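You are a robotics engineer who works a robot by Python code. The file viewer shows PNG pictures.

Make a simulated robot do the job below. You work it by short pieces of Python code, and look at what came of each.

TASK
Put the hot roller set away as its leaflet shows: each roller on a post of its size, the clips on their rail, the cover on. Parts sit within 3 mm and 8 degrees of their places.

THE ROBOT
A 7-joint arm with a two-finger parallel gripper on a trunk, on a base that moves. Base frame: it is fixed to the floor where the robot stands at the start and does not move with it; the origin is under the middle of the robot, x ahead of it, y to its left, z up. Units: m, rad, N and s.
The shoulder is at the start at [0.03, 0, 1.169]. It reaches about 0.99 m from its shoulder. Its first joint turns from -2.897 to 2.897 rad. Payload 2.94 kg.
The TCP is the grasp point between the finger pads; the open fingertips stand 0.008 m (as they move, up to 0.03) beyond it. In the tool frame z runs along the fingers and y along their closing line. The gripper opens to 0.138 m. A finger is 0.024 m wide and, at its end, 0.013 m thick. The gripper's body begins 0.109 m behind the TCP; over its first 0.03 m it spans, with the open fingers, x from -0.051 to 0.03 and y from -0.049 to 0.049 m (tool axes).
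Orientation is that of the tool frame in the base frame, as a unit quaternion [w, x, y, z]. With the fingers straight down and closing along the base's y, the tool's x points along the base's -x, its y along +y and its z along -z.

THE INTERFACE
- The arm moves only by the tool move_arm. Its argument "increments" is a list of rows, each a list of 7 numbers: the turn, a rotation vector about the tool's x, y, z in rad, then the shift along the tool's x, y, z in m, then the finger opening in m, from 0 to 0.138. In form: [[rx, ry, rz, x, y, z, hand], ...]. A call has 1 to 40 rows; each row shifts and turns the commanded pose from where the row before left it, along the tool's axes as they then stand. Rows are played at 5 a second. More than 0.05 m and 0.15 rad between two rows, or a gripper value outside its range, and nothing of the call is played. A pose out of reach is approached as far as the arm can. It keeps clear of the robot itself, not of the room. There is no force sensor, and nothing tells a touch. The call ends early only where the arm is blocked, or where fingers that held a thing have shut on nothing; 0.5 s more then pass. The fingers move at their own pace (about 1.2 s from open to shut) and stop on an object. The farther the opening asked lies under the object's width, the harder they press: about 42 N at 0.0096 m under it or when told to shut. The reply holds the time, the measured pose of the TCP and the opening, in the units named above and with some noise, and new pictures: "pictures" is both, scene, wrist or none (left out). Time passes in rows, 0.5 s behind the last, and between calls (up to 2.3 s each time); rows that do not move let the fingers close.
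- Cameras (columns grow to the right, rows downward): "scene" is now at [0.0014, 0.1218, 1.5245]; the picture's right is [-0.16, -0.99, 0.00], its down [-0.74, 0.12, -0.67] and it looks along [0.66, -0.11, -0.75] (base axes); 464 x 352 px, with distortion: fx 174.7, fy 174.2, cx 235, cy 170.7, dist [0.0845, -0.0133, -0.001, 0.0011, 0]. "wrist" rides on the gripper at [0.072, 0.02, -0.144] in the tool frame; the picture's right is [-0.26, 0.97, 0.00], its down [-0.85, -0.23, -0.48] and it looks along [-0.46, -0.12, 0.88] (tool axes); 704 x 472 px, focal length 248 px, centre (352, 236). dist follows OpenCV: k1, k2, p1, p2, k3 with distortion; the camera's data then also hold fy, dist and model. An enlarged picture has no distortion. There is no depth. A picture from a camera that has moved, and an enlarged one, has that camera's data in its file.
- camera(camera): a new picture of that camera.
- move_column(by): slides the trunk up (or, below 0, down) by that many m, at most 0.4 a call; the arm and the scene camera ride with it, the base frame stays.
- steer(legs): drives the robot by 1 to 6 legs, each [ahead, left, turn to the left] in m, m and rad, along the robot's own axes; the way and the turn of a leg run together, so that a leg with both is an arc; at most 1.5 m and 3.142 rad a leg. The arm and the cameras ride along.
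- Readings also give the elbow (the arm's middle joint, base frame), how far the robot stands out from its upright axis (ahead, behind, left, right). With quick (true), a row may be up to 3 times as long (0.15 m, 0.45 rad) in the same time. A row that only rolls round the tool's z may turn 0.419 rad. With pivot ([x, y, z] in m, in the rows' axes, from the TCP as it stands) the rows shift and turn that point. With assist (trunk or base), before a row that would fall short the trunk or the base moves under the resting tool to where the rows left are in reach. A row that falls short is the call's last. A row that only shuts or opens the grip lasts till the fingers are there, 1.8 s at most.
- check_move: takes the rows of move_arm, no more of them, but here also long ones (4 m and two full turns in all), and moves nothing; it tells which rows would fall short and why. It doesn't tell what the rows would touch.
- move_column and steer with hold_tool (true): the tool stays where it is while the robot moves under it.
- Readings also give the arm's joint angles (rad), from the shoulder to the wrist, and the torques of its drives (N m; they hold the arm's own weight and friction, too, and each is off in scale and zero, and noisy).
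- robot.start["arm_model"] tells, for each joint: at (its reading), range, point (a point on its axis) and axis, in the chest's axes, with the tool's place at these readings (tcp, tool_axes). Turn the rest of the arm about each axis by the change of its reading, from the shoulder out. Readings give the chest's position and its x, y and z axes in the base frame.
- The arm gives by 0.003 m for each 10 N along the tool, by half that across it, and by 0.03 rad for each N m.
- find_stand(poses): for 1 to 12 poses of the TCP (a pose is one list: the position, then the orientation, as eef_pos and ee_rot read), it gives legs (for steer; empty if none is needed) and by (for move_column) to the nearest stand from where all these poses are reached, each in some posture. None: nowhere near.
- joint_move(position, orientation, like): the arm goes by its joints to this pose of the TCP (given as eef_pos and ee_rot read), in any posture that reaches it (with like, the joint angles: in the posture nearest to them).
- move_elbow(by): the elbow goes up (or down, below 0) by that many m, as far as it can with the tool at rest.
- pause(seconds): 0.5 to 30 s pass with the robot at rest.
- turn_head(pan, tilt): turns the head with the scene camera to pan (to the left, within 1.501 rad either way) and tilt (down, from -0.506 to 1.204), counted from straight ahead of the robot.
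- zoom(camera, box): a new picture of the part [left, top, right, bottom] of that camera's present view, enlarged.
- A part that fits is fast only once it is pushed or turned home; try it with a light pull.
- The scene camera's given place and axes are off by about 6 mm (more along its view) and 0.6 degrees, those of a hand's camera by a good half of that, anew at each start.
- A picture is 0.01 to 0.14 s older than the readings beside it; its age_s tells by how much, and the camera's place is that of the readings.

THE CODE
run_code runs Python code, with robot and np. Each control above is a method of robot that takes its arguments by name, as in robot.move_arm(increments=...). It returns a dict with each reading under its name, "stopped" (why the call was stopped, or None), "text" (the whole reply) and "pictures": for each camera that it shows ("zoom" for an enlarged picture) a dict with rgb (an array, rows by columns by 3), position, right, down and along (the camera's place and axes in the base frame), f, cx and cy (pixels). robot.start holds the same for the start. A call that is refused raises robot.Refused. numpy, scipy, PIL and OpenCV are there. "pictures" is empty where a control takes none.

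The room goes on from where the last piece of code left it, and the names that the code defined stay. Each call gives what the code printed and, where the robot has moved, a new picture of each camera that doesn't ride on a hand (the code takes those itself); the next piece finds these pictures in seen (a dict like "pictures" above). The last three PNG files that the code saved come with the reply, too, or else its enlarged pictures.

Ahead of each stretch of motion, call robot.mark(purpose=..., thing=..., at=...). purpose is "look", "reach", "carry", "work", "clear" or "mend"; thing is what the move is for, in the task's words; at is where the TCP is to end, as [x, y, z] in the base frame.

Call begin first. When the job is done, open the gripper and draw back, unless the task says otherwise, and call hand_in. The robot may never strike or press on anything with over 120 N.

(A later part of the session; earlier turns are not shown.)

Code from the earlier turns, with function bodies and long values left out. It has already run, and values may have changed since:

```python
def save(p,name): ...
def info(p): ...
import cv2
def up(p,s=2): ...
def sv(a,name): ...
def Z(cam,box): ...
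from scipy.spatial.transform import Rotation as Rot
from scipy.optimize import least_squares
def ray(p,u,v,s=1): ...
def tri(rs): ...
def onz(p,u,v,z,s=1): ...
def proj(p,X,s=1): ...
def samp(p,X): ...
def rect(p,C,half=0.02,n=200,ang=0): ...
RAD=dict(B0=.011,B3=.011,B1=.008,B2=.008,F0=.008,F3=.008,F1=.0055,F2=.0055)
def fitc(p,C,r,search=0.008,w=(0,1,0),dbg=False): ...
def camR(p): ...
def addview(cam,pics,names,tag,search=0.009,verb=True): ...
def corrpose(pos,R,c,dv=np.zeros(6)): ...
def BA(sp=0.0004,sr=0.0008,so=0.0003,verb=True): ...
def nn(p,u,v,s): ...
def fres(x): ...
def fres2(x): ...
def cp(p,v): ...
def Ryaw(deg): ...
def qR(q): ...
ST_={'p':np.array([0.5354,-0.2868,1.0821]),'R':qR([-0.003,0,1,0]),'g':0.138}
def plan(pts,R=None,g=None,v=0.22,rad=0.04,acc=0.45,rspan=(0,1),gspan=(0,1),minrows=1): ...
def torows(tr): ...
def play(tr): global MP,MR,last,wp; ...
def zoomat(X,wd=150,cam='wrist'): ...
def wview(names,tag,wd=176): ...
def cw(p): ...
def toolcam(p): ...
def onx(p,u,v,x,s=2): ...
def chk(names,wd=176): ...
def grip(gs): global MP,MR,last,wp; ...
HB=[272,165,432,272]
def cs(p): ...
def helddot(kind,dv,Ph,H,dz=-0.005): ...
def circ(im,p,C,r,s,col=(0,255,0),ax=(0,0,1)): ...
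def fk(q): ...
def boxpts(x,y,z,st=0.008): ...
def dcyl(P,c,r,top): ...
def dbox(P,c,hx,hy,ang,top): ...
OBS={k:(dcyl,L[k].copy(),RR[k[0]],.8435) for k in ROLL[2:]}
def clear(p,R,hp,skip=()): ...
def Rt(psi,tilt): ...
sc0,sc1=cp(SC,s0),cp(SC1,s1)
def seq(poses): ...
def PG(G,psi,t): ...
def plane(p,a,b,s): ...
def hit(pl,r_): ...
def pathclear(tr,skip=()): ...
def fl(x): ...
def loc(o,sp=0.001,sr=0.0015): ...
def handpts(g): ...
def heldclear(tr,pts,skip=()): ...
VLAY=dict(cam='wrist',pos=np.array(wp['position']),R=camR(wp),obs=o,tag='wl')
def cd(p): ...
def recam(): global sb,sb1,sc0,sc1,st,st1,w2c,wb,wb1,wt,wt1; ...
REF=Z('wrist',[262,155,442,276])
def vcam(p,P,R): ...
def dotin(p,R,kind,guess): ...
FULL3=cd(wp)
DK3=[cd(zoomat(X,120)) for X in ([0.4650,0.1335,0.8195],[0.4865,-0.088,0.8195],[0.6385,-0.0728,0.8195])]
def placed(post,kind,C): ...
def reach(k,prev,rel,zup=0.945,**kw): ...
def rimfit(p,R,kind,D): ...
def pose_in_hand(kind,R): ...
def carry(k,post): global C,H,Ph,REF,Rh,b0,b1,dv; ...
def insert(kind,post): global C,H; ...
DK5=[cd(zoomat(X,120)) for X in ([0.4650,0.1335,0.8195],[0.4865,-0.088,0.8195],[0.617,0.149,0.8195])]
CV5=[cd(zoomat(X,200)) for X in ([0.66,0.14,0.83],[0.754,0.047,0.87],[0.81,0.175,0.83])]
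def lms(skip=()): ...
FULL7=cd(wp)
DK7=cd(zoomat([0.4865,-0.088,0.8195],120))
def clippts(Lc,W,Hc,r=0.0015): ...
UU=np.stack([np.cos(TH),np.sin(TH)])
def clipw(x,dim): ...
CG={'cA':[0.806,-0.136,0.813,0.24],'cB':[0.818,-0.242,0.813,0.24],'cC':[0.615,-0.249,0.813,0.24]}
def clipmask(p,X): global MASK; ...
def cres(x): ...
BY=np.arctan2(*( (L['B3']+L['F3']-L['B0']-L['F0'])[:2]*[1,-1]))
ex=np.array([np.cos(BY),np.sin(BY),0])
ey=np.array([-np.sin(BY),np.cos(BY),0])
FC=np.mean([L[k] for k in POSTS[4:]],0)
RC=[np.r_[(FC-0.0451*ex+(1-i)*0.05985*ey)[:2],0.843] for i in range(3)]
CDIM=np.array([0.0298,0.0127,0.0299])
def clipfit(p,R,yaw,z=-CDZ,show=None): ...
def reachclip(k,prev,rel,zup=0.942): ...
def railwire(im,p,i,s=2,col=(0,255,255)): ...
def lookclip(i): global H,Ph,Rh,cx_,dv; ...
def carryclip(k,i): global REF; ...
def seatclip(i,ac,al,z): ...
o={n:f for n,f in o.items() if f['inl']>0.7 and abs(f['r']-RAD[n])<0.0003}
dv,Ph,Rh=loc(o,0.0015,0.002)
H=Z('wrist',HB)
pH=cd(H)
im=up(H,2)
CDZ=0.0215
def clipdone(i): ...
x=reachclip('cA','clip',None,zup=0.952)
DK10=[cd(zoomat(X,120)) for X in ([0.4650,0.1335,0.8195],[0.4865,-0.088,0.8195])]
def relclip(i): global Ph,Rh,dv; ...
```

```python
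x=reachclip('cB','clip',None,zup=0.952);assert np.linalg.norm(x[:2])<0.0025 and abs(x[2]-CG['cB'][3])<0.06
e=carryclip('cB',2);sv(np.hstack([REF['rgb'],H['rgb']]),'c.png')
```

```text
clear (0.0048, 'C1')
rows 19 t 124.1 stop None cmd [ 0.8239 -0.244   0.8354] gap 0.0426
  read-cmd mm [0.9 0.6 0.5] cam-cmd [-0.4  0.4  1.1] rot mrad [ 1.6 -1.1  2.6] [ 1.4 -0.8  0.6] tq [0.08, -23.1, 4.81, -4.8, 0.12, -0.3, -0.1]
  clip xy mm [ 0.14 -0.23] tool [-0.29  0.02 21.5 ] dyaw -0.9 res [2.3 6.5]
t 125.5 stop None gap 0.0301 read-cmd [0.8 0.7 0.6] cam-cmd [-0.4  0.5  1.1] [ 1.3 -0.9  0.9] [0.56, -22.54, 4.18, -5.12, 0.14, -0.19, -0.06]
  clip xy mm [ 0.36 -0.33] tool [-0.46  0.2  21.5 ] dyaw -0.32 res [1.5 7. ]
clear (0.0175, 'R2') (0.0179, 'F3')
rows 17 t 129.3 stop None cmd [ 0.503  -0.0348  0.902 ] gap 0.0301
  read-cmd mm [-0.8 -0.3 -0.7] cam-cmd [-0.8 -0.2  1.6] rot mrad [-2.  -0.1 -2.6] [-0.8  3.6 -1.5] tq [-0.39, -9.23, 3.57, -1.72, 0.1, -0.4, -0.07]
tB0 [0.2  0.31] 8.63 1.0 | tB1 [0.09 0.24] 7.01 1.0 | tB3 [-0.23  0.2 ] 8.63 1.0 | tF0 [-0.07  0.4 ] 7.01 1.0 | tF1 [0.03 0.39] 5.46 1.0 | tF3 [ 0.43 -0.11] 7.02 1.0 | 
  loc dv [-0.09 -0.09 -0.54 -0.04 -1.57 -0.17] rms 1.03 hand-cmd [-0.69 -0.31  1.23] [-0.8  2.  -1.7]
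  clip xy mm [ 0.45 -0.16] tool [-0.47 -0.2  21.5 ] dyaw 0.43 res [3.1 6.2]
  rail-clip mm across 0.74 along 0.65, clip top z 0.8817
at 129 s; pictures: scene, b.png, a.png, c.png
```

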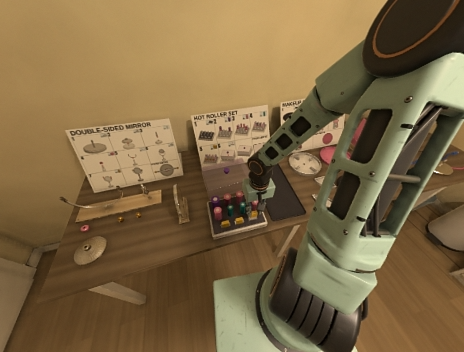

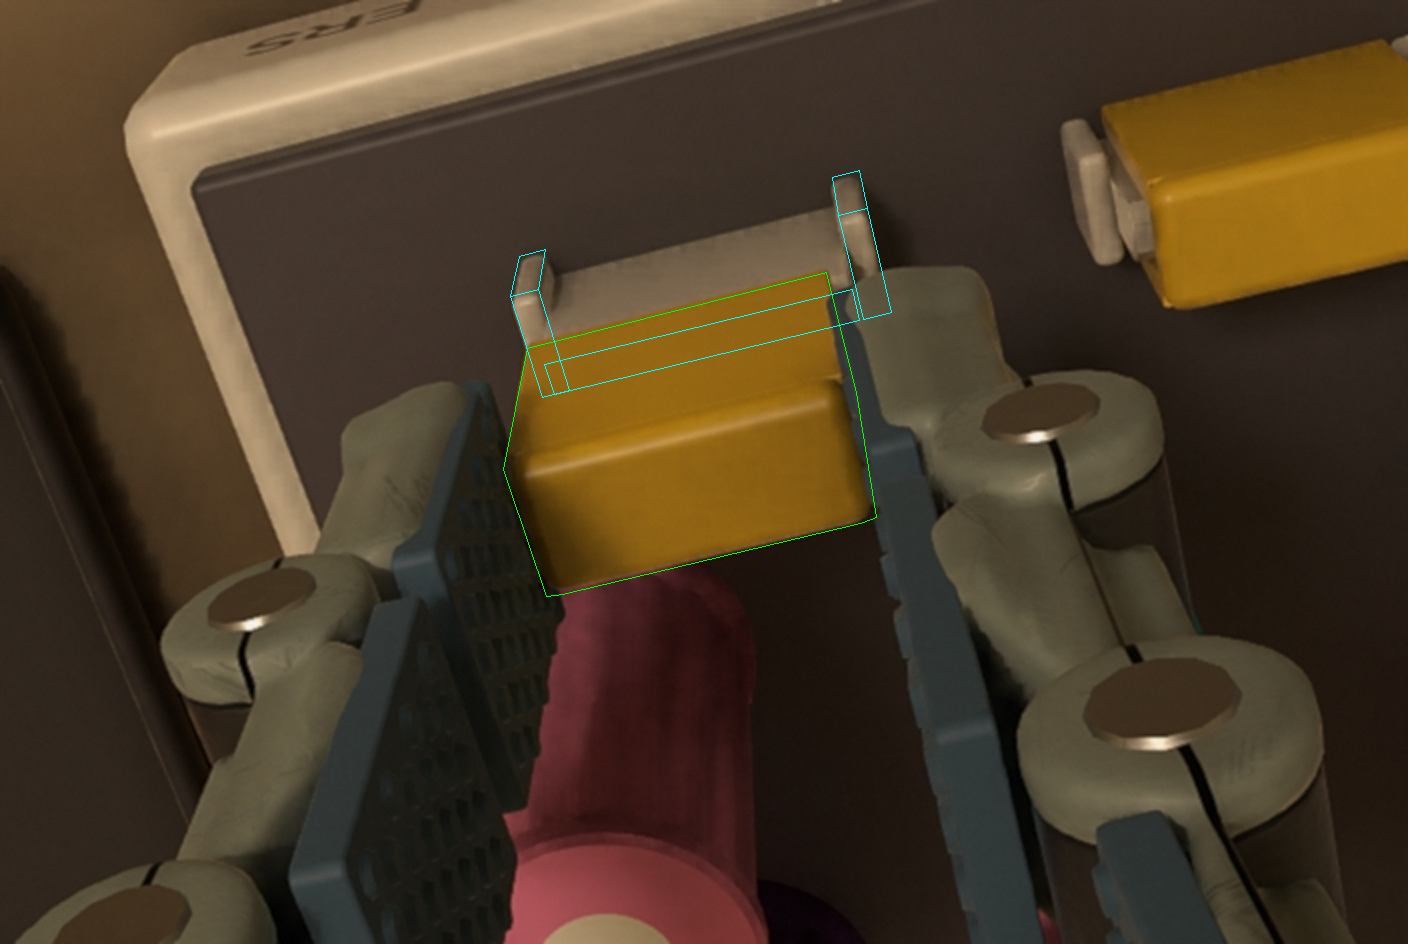

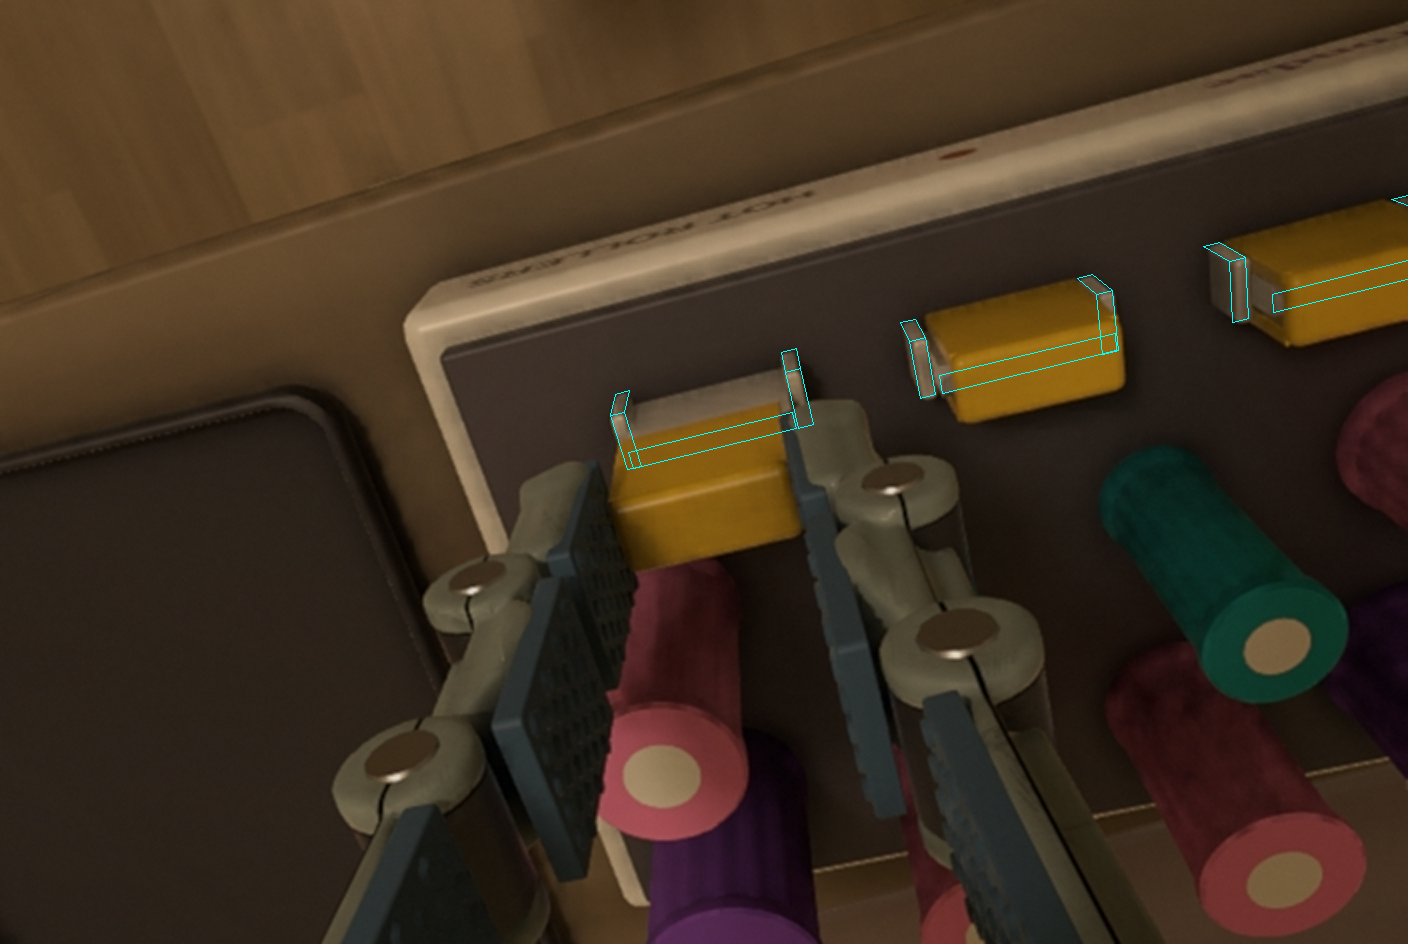

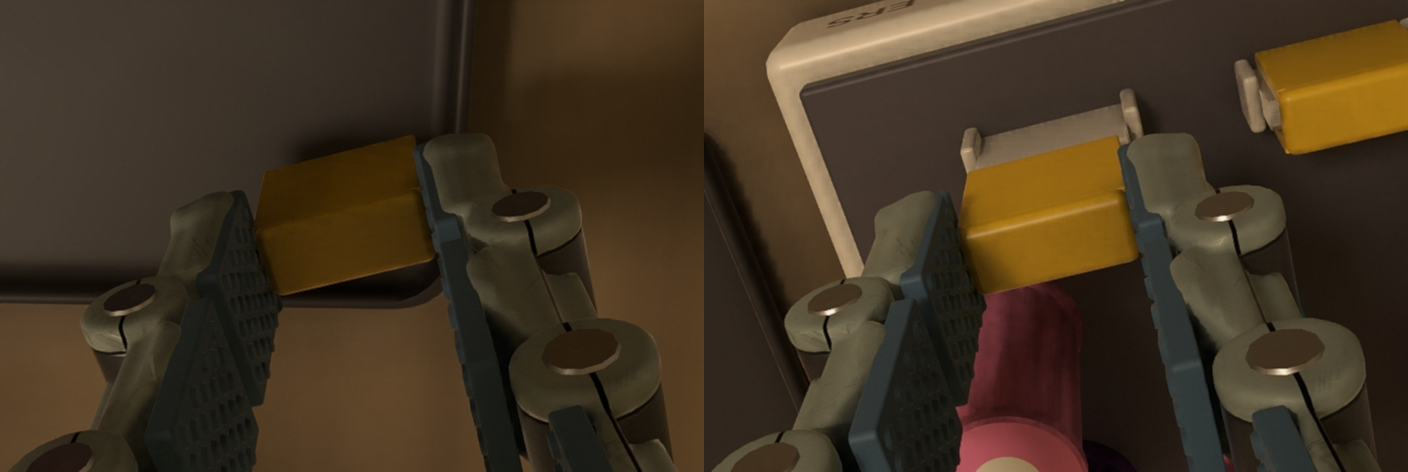

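```python
e=seatclip(2,0.7,0.6,0.8738);assert Ph[2]<0.8765
relclip(2)
DC=np.r_[(FC+0.0085*ex)[:2],0.8195];print(DC)
def cor(p,sx,sy,z=0.8195):
    im=rect(p,np.r_[DC[:2],z]+sx*0.076*ex+sy*0.111*ey,0.017,340,BY).copy()
    im=(255*(im/255.)**0.7).astype(np.uint8)
    for t in range(0,340,10):im[170,t:t+3]=(0,255,0);im[t:t+3,170]=(0,255,0)
    return im
sv(np.vstack([np.hstack([cor(DK3[0],-1,1),cor(DK5[0],-1,1),cor(DK10[0],-1,1),cor(DK5[2],1,1)]),np.hstack([cor(DK3[1],-1,-1),cor(DK7,-1,-1),cor(DK10[1],-1,-1),cor(DK3[2],1,-1)])]),'a.png')
sv(np.vstack([np.hstack([CV5[0]['rgb'],CV5[1]['rgb']])]),'c.png')
```

```text
rows 5 t 130.6 stop None cmd [ 0.5036 -0.0341  0.8738] gap 0.0301
  read-cmd mm [ 0.9 -1.3 -1.3] cam-cmd [ 0.1 -1.8  0.5] rot mrad [-2.  -0.1 -2.6] [-0.4  0.5 -3.3] tq [-0.53, -10.74, 3.79, -1.42, 0.06, -0.39, -0.06]
tB0 [ 0.02 -1.6 ] 8.59 1.0 | tB1 [-0.23 -1.4 ] 6.98 1.0 | tB2 [-0.12 -1.56] 6.69 0.58 | tB3 [-0.83 -0.84] 8.59 1.0 | tF0 [-0.08 -1.52] 6.97 1.0 | tF1 [-0.12 -1.18] 5.42 1.0 | tF3 [ 0.01 -0.99] 6.97 1.0 | 
  loc dv [-0.44  0.89  0.47 -0.26 -0.82  1.08] rms 0.91 hand-cmd [-0.25 -0.91  1.01] [-0.7 -0.3 -2.2]
  clip xy mm [ 0.36 -0.17] tool [-0.34 -0.2  21.5 ] dyaw 0.25 res [2.7 5.9]
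  rail-clip mm across -0.25 along 0.69, clip top z 0.8533
t 131.5 stop None gap 0.0396 read-cmd [ 0.7 -1.1 -1.2] cam-cmd [-0.  -1.6  0.6] [-0.8 -0.2 -3.1] [0.45, -10.97, 3.72, -1.13, 0.17, -0.18, -0.09]
tB0 [ 0.2  -1.52] 8.59 1.0 | tB1 [-0.04 -1.34] 6.99 1.0 | tB2 [-0.02 -1.23] 6.99 0.79 | tB3 [-0.62 -0.86] 8.6 1.0 | tF0 [ 0.07 -1.43] 6.97 1.0 | tF1 [ 0.04 -1.14] 5.42 1.0 | tF3 [ 0.18 -1.03] 6.98 1.0 | 
  loc dv [-0.48  0.9   0.34 -0.07 -0.66  1.05] rms 0.90 hand-cmd [-0.41 -0.61  1.02] [-0.9 -0.9 -2. ]
[0.5507 0.0304 0.8195]
at 132 s; pictures: scene, b.png, a.png, c.png
```

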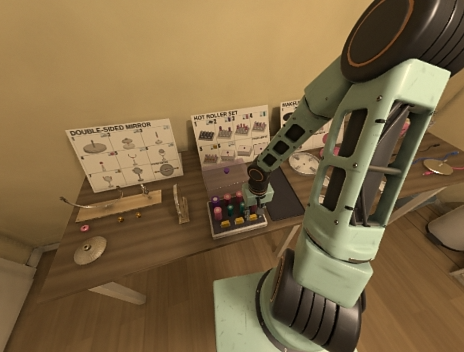

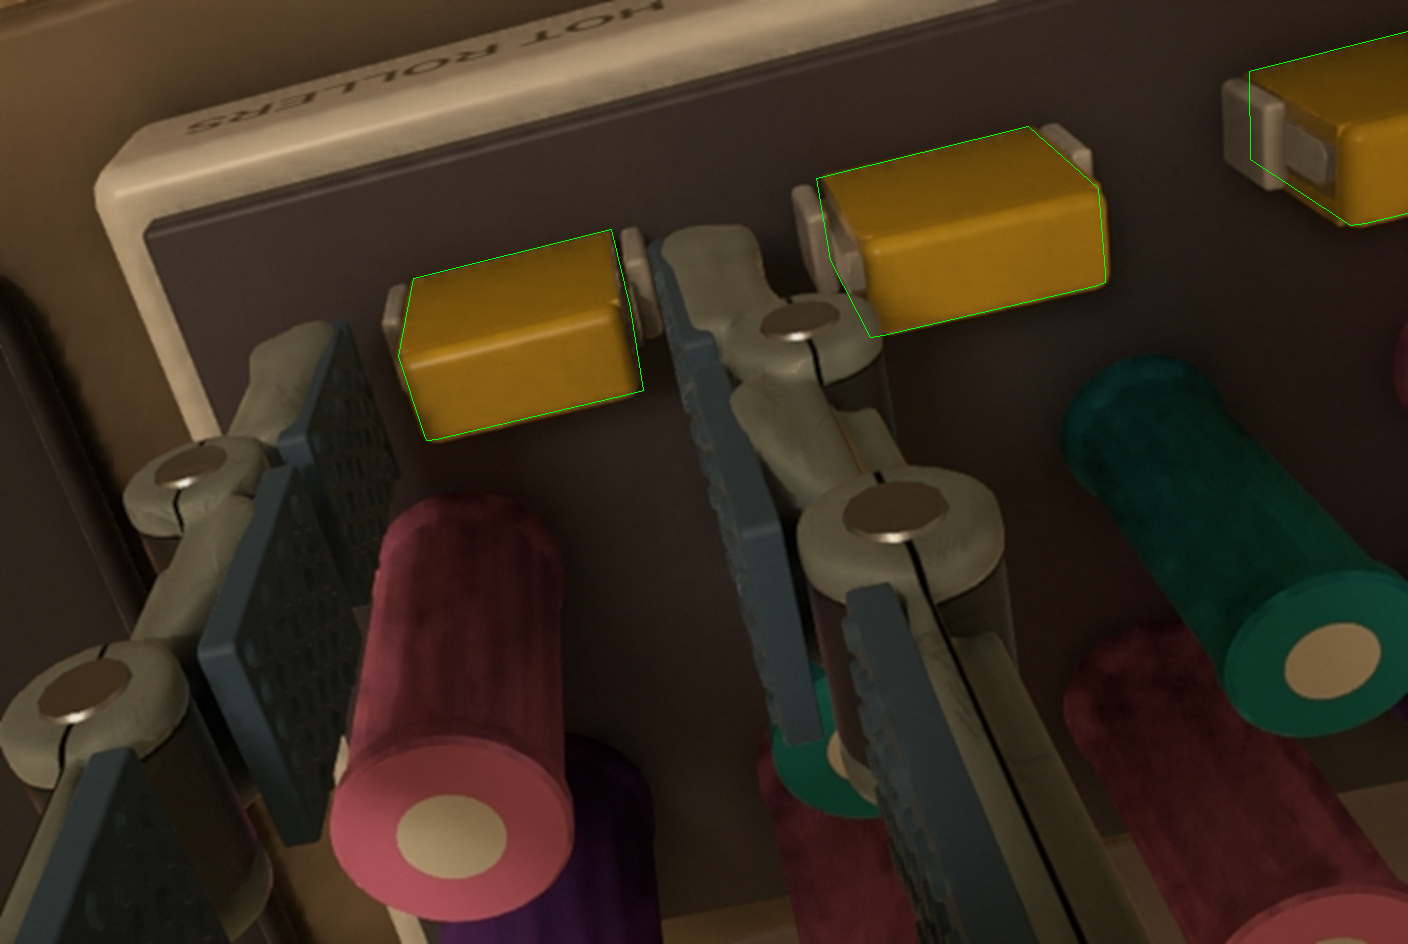

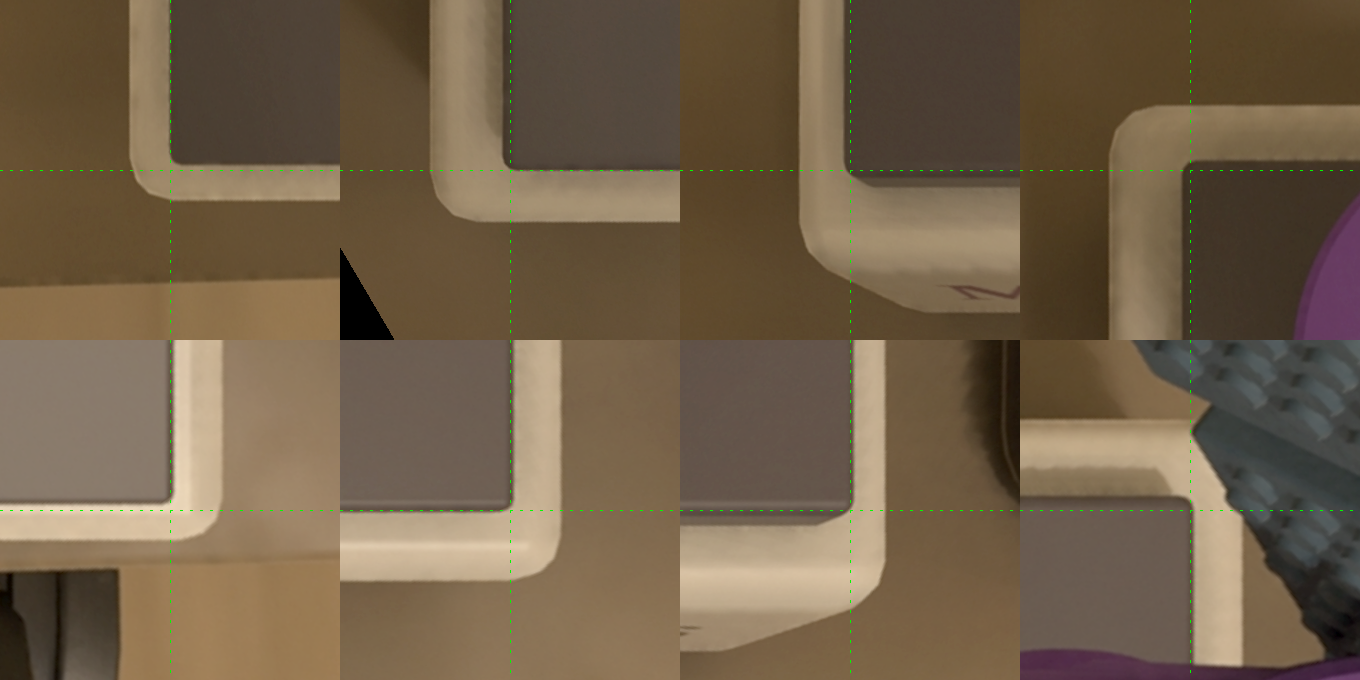

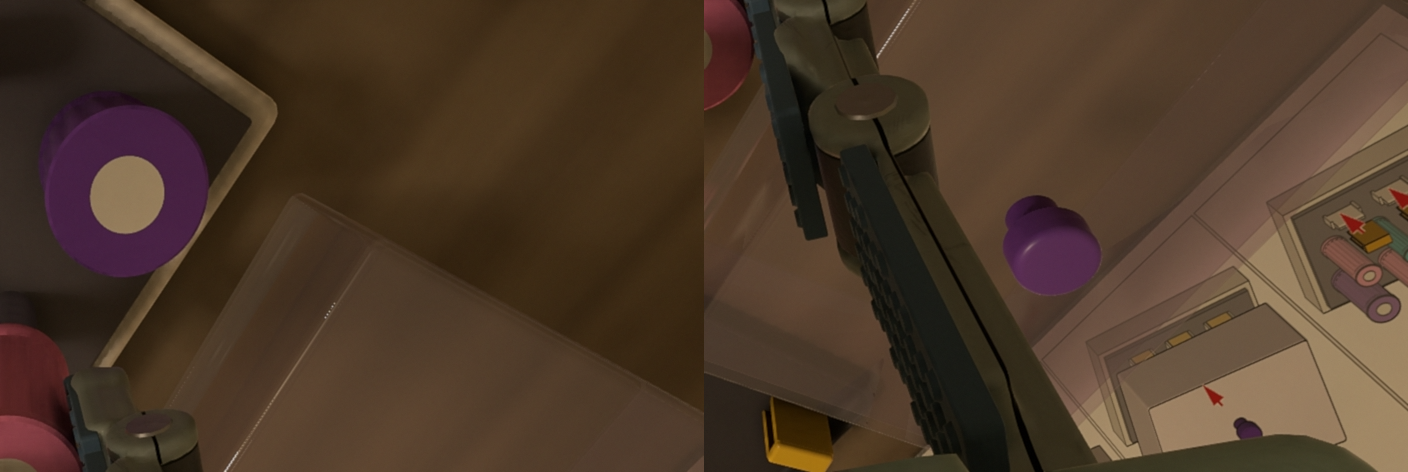

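```python
DC=np.r_[(FC+0.009*ex+0.0002*ey)[:2],0.8195]
recam()
pts=np.array([onz(CV5[0],335,303,0.8565),onz(CV5[0],226,468,0.8565),onz(FULL7,989,403,0.8565,2),onz(FULL7,920,488,0.8565,2),onz(sc1,337,744,0.8565,3),onz(sc1,1000,560,0.8565,3),onz(FULL3,628,622,0.8565,2),onz(FULL3,715,694,0.8565,2)])
cf_=np.polyfit(pts[:,1],pts[:,0],1);CY=-np.arctan(cf_[0]);print(np.degrees(CY),(pts[:,0]-np.polyval(cf_,pts[:,1]))*1e3)
def knobmask(p,X):
    im=cv2.GaussianBlur(up(p,2),(0,0),1).astype(float);m=(im[...,2]-im[...,1])>12
    n,lab=cv2.connectedComponents(m.astype(np.uint8));u,v=proj(p,X,2);k=lab[int(v),int(u)];assert k>0
    return (((np.argwhere(lab==k)[:,::-1]+0.5)/2)@UU).max(0)
def knobpts(x):
    cx,cy,zt,r,hh,rs,zb=x;t=np.linspace(0,2*np.pi,72,endpoint=False);e=0.002
    prof=[(r-e+e*np.cos(a),zt-e+e*np.sin(a)) for a in np.linspace(0,np.pi/2,5)]+[(r-e+e*np.cos(a),zt-hh+e-e*np.sin(a)) for a in np.linspace(0,np.pi/2,5)]+[(rs,zb)]
    return np.vstack([np.stack([cx+a*np.cos(t),cy+a*np.sin(t),b+0*t],1) for a,b in prof])
K0=[0.7535,0.0462,0.877];pk2=cp(pk_raw,VLAY) if 'pk_raw' in globals() else None
KV=[CV5[1],FULL7,sc1,sc0];KS=[knobmask(p,K0) for p in KV]
f=least_squares(lambda x:np.concatenate([(proj(p,knobpts(x))@UU).max(0)-s_ for p,s_ in zip(KV,KS)]),[.7535,.0462,.882,.014,.012,.0088,.8565],x_scale=1e-3,loss='soft_l1');KN=f.x;print(KN,np.median(abs(f.fun).reshape(4,-1),1))
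OBS['knob']=(dcyl,KN[:2],.014,KN[2])
t=np.r_[KN[:2],0.893];a=ST_['p'].copy();RCv=Ryaw(np.degrees(CY))
tr=plan([np.r_[a[:2],0.948],np.r_[t[:2],0.945],t],R=RCv,g=0.043,v=[0.13,0.22,0.08],rad=[0.022,0.025],gspan=(0.3,0.4),rspan=(0.2,0.85))
c=pathclear(tr);print(c);assert c[0]>0.003 and np.linalg.norm(KN[:2]-K0[:2])<0.003
robot.mark(purpose='reach',thing='cover',at=fl(t))
play(tr);sv(up(wp,2),'a.png')
```

```text
10.636320243705043 [-0.0992 -0.1488  0.0003 -0.412   0.4129  0.4954  0.2268 -0.4755]
[0.7521 0.0463 0.8828 0.0133 0.0101 0.0075 0.8575] [0.8506 1.1004 0.2719 0.1634]
(0.0046, 'C2')
rows 13 t 134.5 stop None cmd [0.7521 0.0463 0.893 ] gap 0.0428
  read-cmd mm [-0.9  0.5  1.1] cam-cmd [ 0.6 -0.1  0.5] rot mrad [-4.  -0.4 -3.4] [-5.9 -0.9 -3.3] tq [0.95, -18.78, 6.8, -3.7, 0.12, -0.37, -0.06]
at 134 s; pictures: scene, a.png
```

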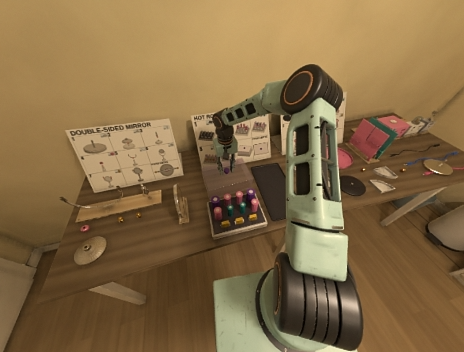

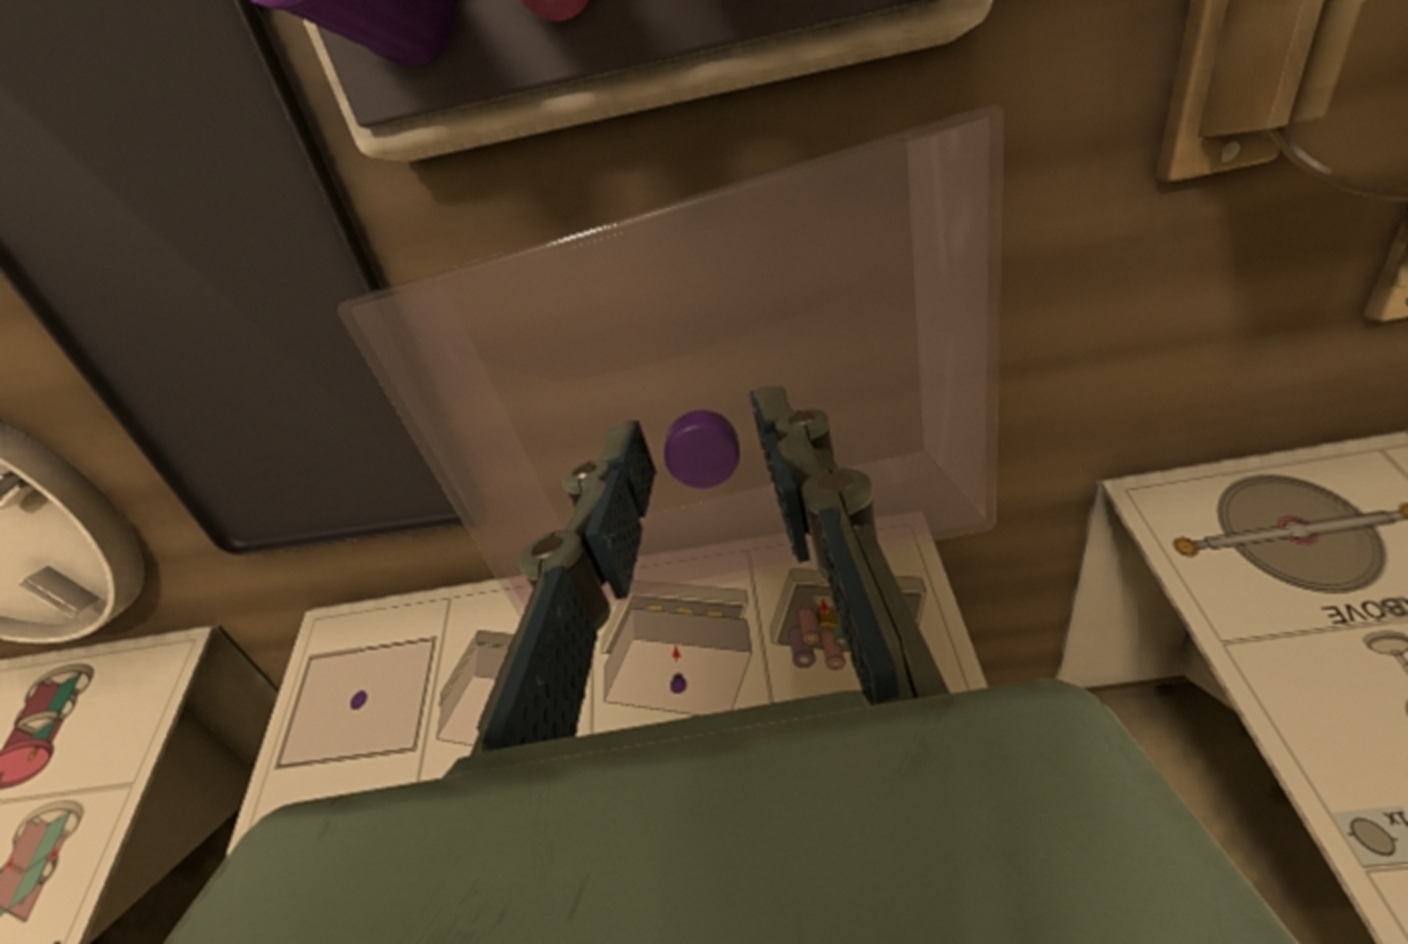

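```python
def knobfit(R):
    q=vcam(Z('wrist',HB),np.zeros(3),R);s_=knobmask(q,[0,0,-0.012])
    f=least_squares(lambda x:(proj(q,knobpts([x[0],x[1],-0.0110,x[2],0.0101,0.0075,-0.036]))@UU).max(0)-s_,[0,0,.0135],x_scale=1e-3,loss='soft_l1');print('knob',f.x*1e3,np.median(abs(f.fun)));return f.x
k_=knobfit(MR);assert np.linalg.norm(k_[:2])<0.002
Dm=2*k_[2]
grip([Dm+0.004,Dm+0.0003,Dm-0.0042]);k_=knobfit(MR)
CB=[[430,30,550,110],[150,115,270,195],[420,200,540,280]]
def covrect(P,R,c,yaw,pics):
    e1=np.array([np.cos(yaw),np.sin(yaw),0]);e2=np.array([-e1[1],e1[0],0]);rows=[]
    for dz in (0,-0.0775):
        row=[]
        for p,(sx,sy) in zip(pics,((-1,1),(-1,-1),(1,1))):
            im=rect(vcam(p,P,R),np.array(c)+[0,0,dz]+sx*0.080*e1+sy*0.115*e2,0.0115,460,yaw).astype(float)
            lo,hi=np.percentile(im.mean(2),[1,99]);im=((im-lo*0.8)/(hi*1.25-lo*0.8)*255).clip(0,255).astype(np.uint8)
            for t in range(0,460,20):im[230,t+9:t+12]=(0,255,0);im[t+9:t+12,230]=(0,255,0)
            row.append(im)
        rows.append(np.hstack(row))
    return np.vstack(rows)
CREF=[Z('wrist',b) for b in CB];MR0=MR;FREF=wp
sv(covrect(np.zeros(3),MR,[k_[0],k_[1],-0.0372],CY,CREF),'a.png');sv(np.hstack([CREF[0]['rgb'],CREF[1]['rgb']]),'b.png')
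```

```text
knob [ 0.793  -0.3424 13.3657] 2.0222941833234245
t 135.6 stop None gap 0.0276 read-cmd [-0.9  0.3  1.2] cam-cmd [ 0.6 -0.1  0.6] [-5.7 -1.4 -3.4] [-0.09, -19.06, 7.29, -3.88, 0.06, -0.22, -0.01]
knob [ 0.2989 -0.3815 12.7725] 3.158855557928945
at 136 s; pictures: scene, a.png, b.png
```

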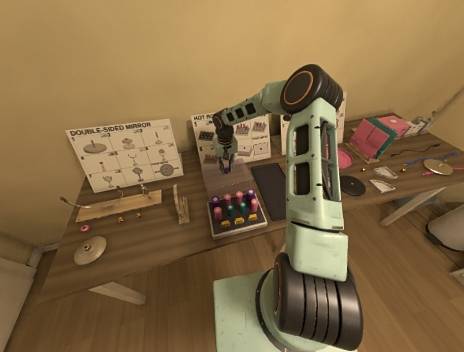

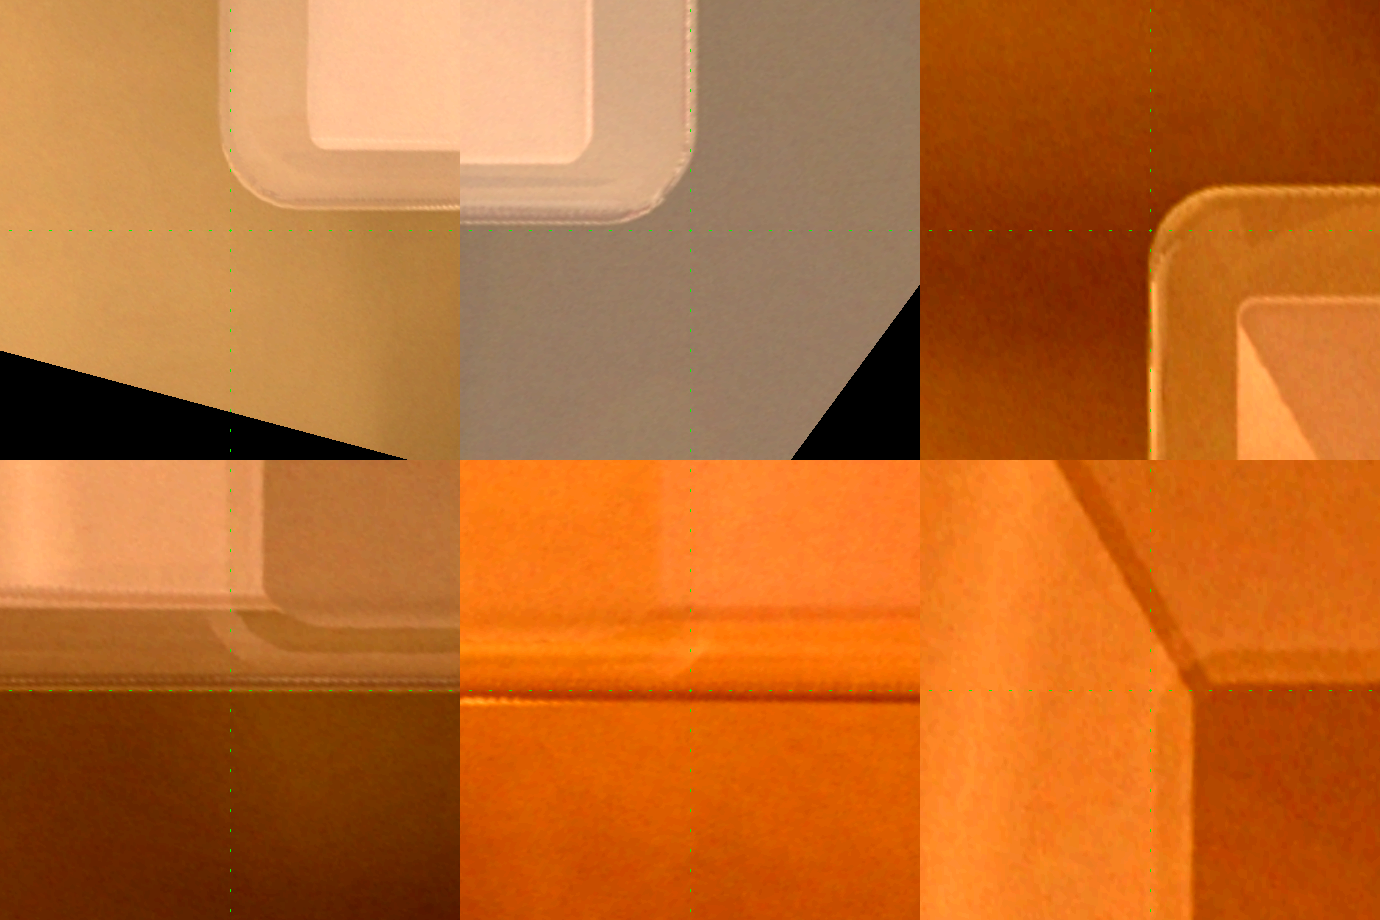

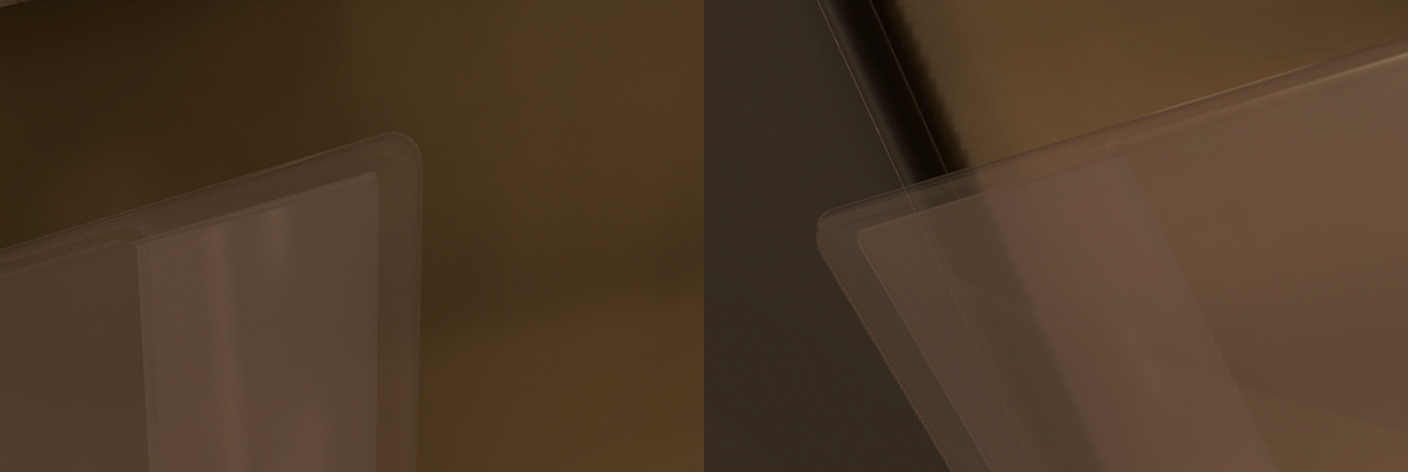

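```python
ctop=MR0.inv().apply([0.0015,-0.00036,-0.0372]);Rhc=MR0.inv()*Rot.from_euler('z',CY-0.0032)
dR=Rot.from_euler('z',BY-(CY-0.0032))
t=np.r_[(DC-(dR*MR0).apply(ctop))[:2],0.9285];a=ST_['p'].copy()
tr=plan([np.r_[a[:2],1.016],np.r_[t[:2],1.016],t+[0,0,0.014]],R=dR*ST_['R'],v=[0.12,0.15,0.06],rad=[0.035,0.018],acc=0.3,rspan=(0.2,0.7))
OBS.pop('cover');OBS.pop('knob')
ring=np.array([[sx*0.0775,y,-0.0775] for sx in (1,-1) for y in np.linspace(-.1125,.1125,30)]+[[x,sy*0.1125,-0.0775] for sy in (1,-1) for x in np.linspace(-.0775,.0775,20)])
rp=Rhc.apply(ring)+ctop;c=heldclear(tr,rp,['leaf0']);print([clear(p,R,rp) for p,R,g in tr]);assert c[0]>0.007
assert robot.check_move(increments=torows(tr))['text'].startswith('every')
robot.mark(purpose='carry',thing='cover',at=fl(t))
play(tr)
CN=[Z('wrist',b) for b in CB]
sv(covrect(np.zeros(3),MR0,[k_[0],k_[1],-0.0372],CY,CN),'a.png');sv(up(wp,2),'b.png')
o=chk(lms());o={n:f for n,f in o.items() if f['inl']>0.7 and abs(f['r']-RAD[n])<0.0003};dv,Ph,Rh=loc(o,0.0015,0.002)
sv(covrect(Ph,Rh,DC+[0,0,0.0775],BY,CN),'c.png')
cb=Ph+Rh.apply(ctop+Rhc.apply([0,0,-0.0775]));print('bottom',cb,(cb-DC)@ex*1e3,(cb-DC)@ey*1e3,(Rh*Rhc*Rot.from_euler('z',-BY)).as_rotvec()*1e3)
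```

```text
[(0.026, 'leaf0'), (0.026, 'leaf0'), (0.026, 'leaf0'), (0.0261, 'leaf0'), (0.0269, 'leaf0'), (0.0435, 'leaf0'), (0.0282, 'B0'), (0.0183, 'B3'), (0.0182, 'B3'), (0.0183, 'F3'), (0.0183, 'F3'), (0.0218, 'B3'), (0.0153, 'B3'), (0.0117, 'B3'), (0.0117, 'B3'), (0.0117, 'B3'), (0.0117, 'B3'), (0.0117, 'B3'), (0.0076, 'base')]
rows 19 t 139.9 stop None cmd [0.5497 0.0311 0.9425] gap 0.0276
  read-cmd mm [ 0.9 -0.  -0.3] cam-cmd [ 1.  -0.5 -0.1] rot mrad [ 2.1 -1.9  1.9] [3.1 4.8 2.9] tq [0.9, -10.28, 5.39, -3.97, 0.16, -0.17, -0.14]
tB0 [ 0.69 -0.72] 8.54 1.0 | tB2 [ 0.58 -0.39] 7.01 0.61 | tB3 [0.07 0.11] 8.53 0.64 | tF0 [ 0.68 -0.64] 6.96 1.0 | tF1 [ 0.74 -0.36] 5.39 1.0 | tF2 [ 0.44 -0.39] 5.4 1.0 | tF3 [ 1.05 -0.21] 6.96 1.0 | 
  loc dv [-0.84  0.36  0.59  0.56  0.46 -0.38] rms 1.11 hand-cmd [ 0.06 -0.12  0.46] [3.6 5.2 2.5]
bottom [0.5505 0.0316 0.8283] -0.5405809298385588 1.0325115094034223 [9.4598 6.1344 5.8563]
at 140 s; pictures: scene, a.png, b.png, c.png
```

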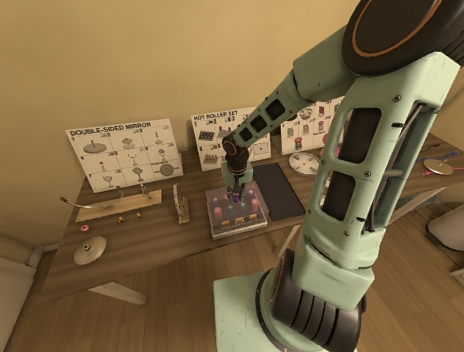

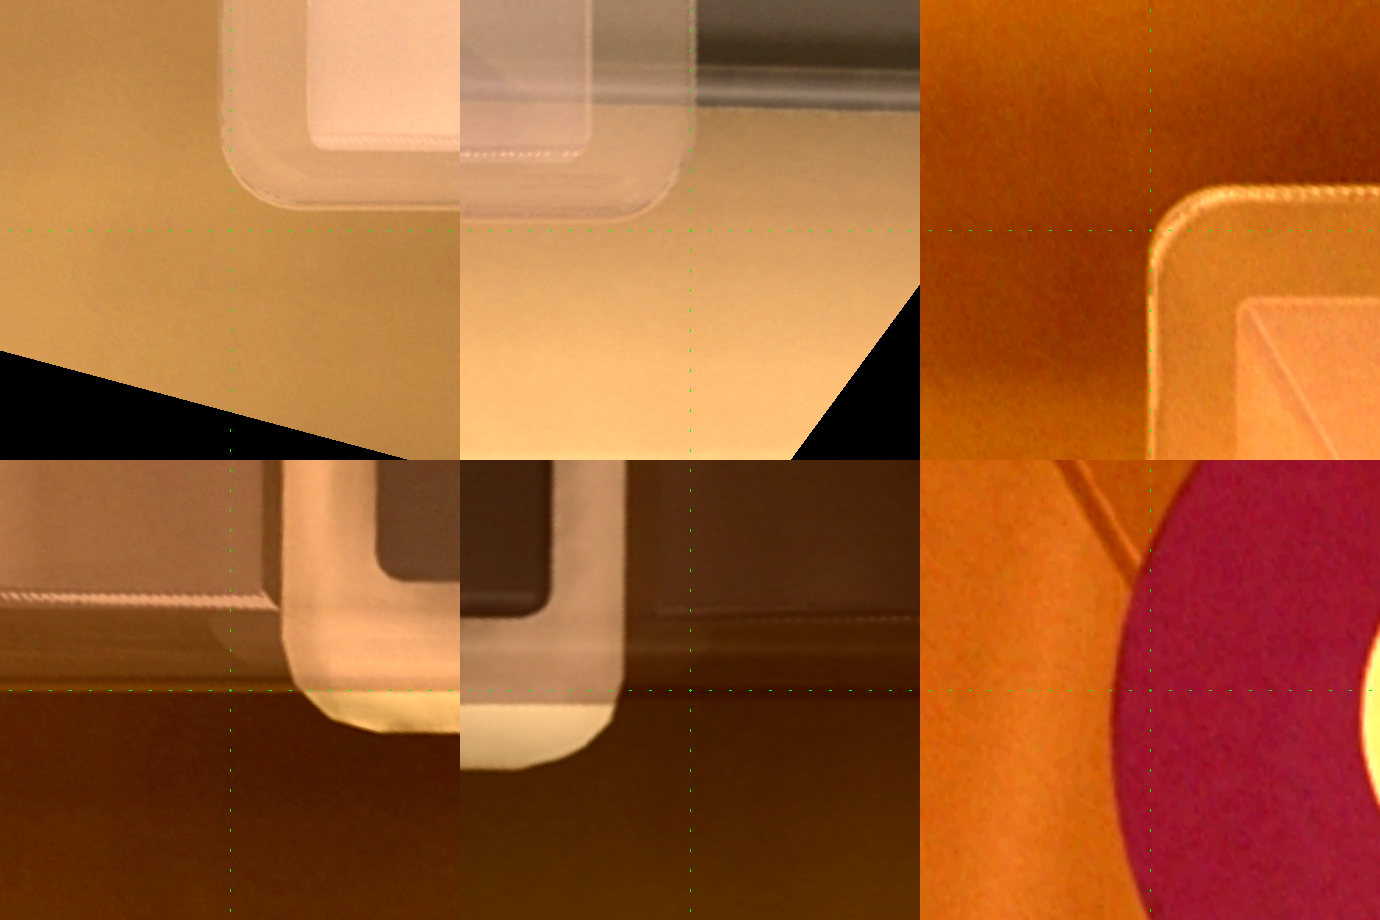

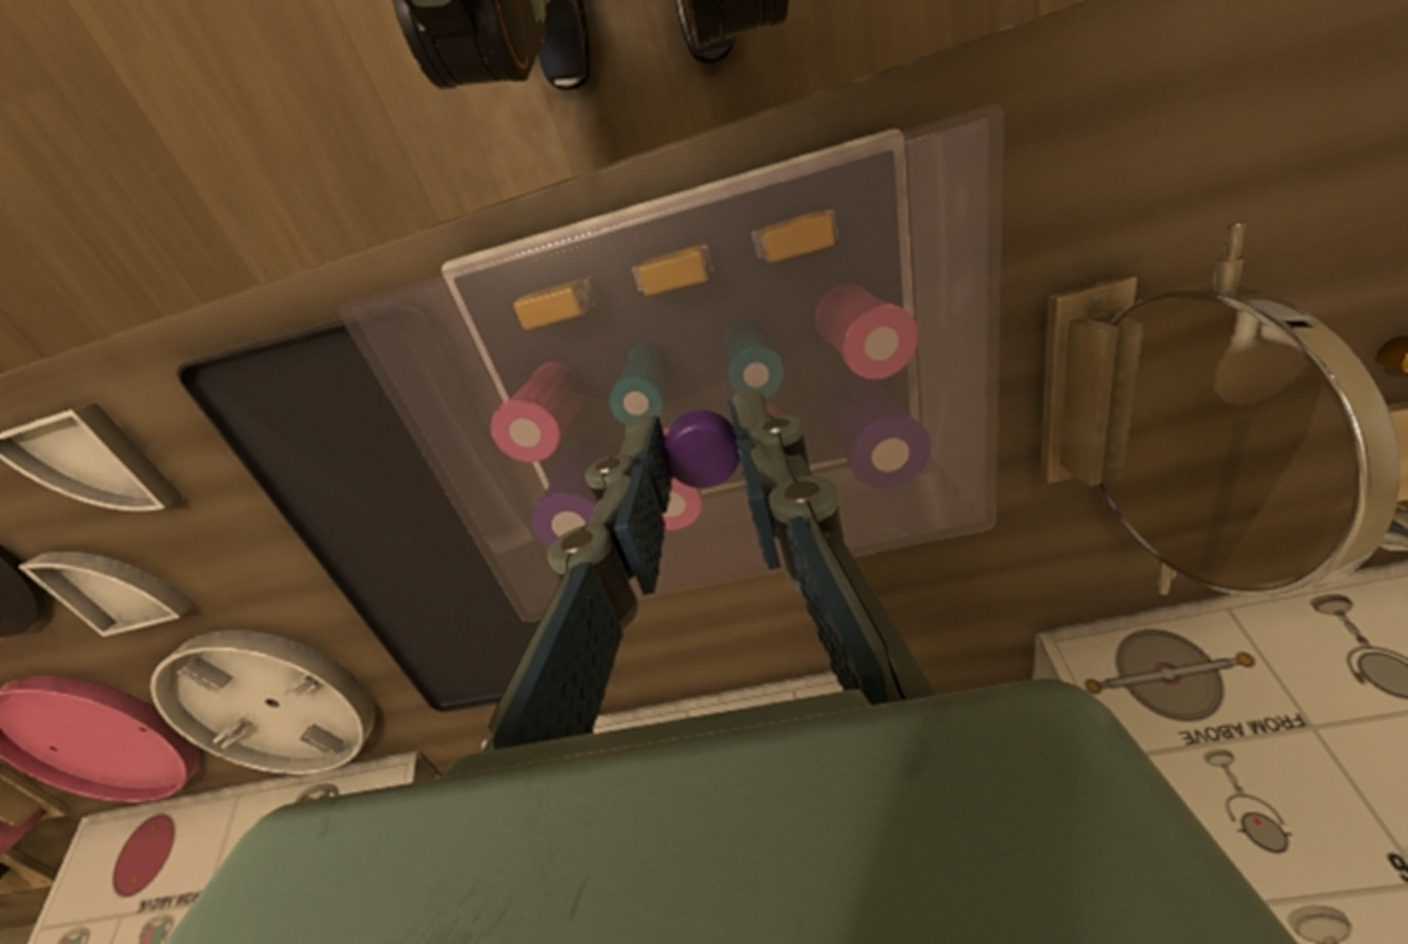

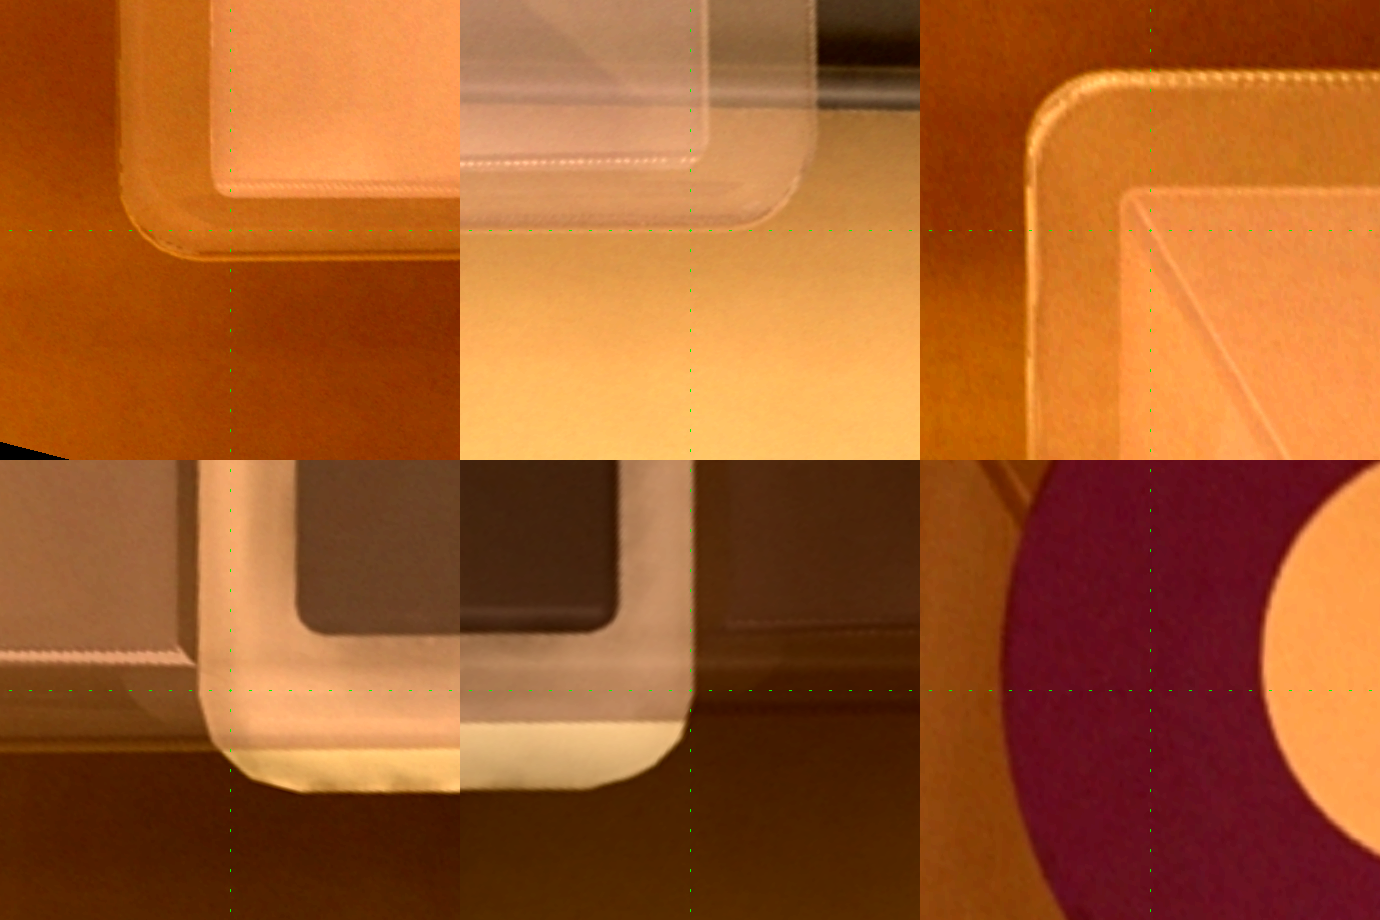

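```python
def covlook():
    global dv,Ph,Rh,cb,ce,CN
    CN=[Z('wrist',b) for b in CB]
    o=chk(lms());o={n:f for n,f in o.items() if f['inl']>0.7 and abs(f['r']-RAD[n])<0.0003};dv,Ph,Rh=loc(o,0.0015,0.002)
    sv(covrect(np.zeros(3),MR0,[k_[0],k_[1],-0.0372],CY,CN),'a.png')
    sv(covrect(Ph,Rh,DC+[0,0,0.0775],BY,CN),'c.png')
    cb=Ph+Rh.apply(ctop+Rhc.apply([0,0,-0.0775]));ce=(Rh*Rhc*Rot.from_euler('z',-BY)).as_rotvec();print('bottom',cb,(cb-DC)@ex*1e3,(cb-DC)@ey*1e3,ce*1e3)
dR=Rot.from_rotvec([-0.0090,-0.0055,-0.0055])
a=cb+dR.apply(ST_['p']-cb)-0.0009*ey
play(plan([a-[0,0,0.006]],R=dR*ST_['R'],v=0.02,minrows=3));covlook()
```

```text
rows 3 t 140.9 stop None cmd [0.5492 0.0313 0.9365] gap 0.0276
  read-cmd mm [ 0.  -1.1 -0.9] cam-cmd [ 0.2 -1.2 -1.4] rot mrad [-0.6 -3.  -0.6] [ 0.2 -2.1  1.2] tq [0.86, -10.46, 5.08, -3.83, 0.12, -0.33, -0.14]
tB0 [-0.61 -1.78] 8.48 1.0 | tB2 [-0.75 -0.71] 6.96 0.71 | tB3 [-1.26  0.14] 8.5 0.53 | tF0 [-0.31 -1.73] 6.91 1.0 | tF1 [-0.28 -1.03] 5.36 1.0 | tF2 [-0.62 -0.65] 5.35 0.9 | tF3 [-0.03 -0.07] 6.91 1.0 | 
  loc dv [-0.33  0.96  2.04  0.57  0.61 -0.39] rms 1.10 hand-cmd [-0.22 -0.2   0.57] [ 0.8 -1.5  0.8]
bottom [0.5511 0.0303 0.8224] -0.09158699721192447 -0.32573016802496974 [-2.3894 -6.0841 -1.3266]
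at 141 s; pictures: scene, a.png, c.png
```

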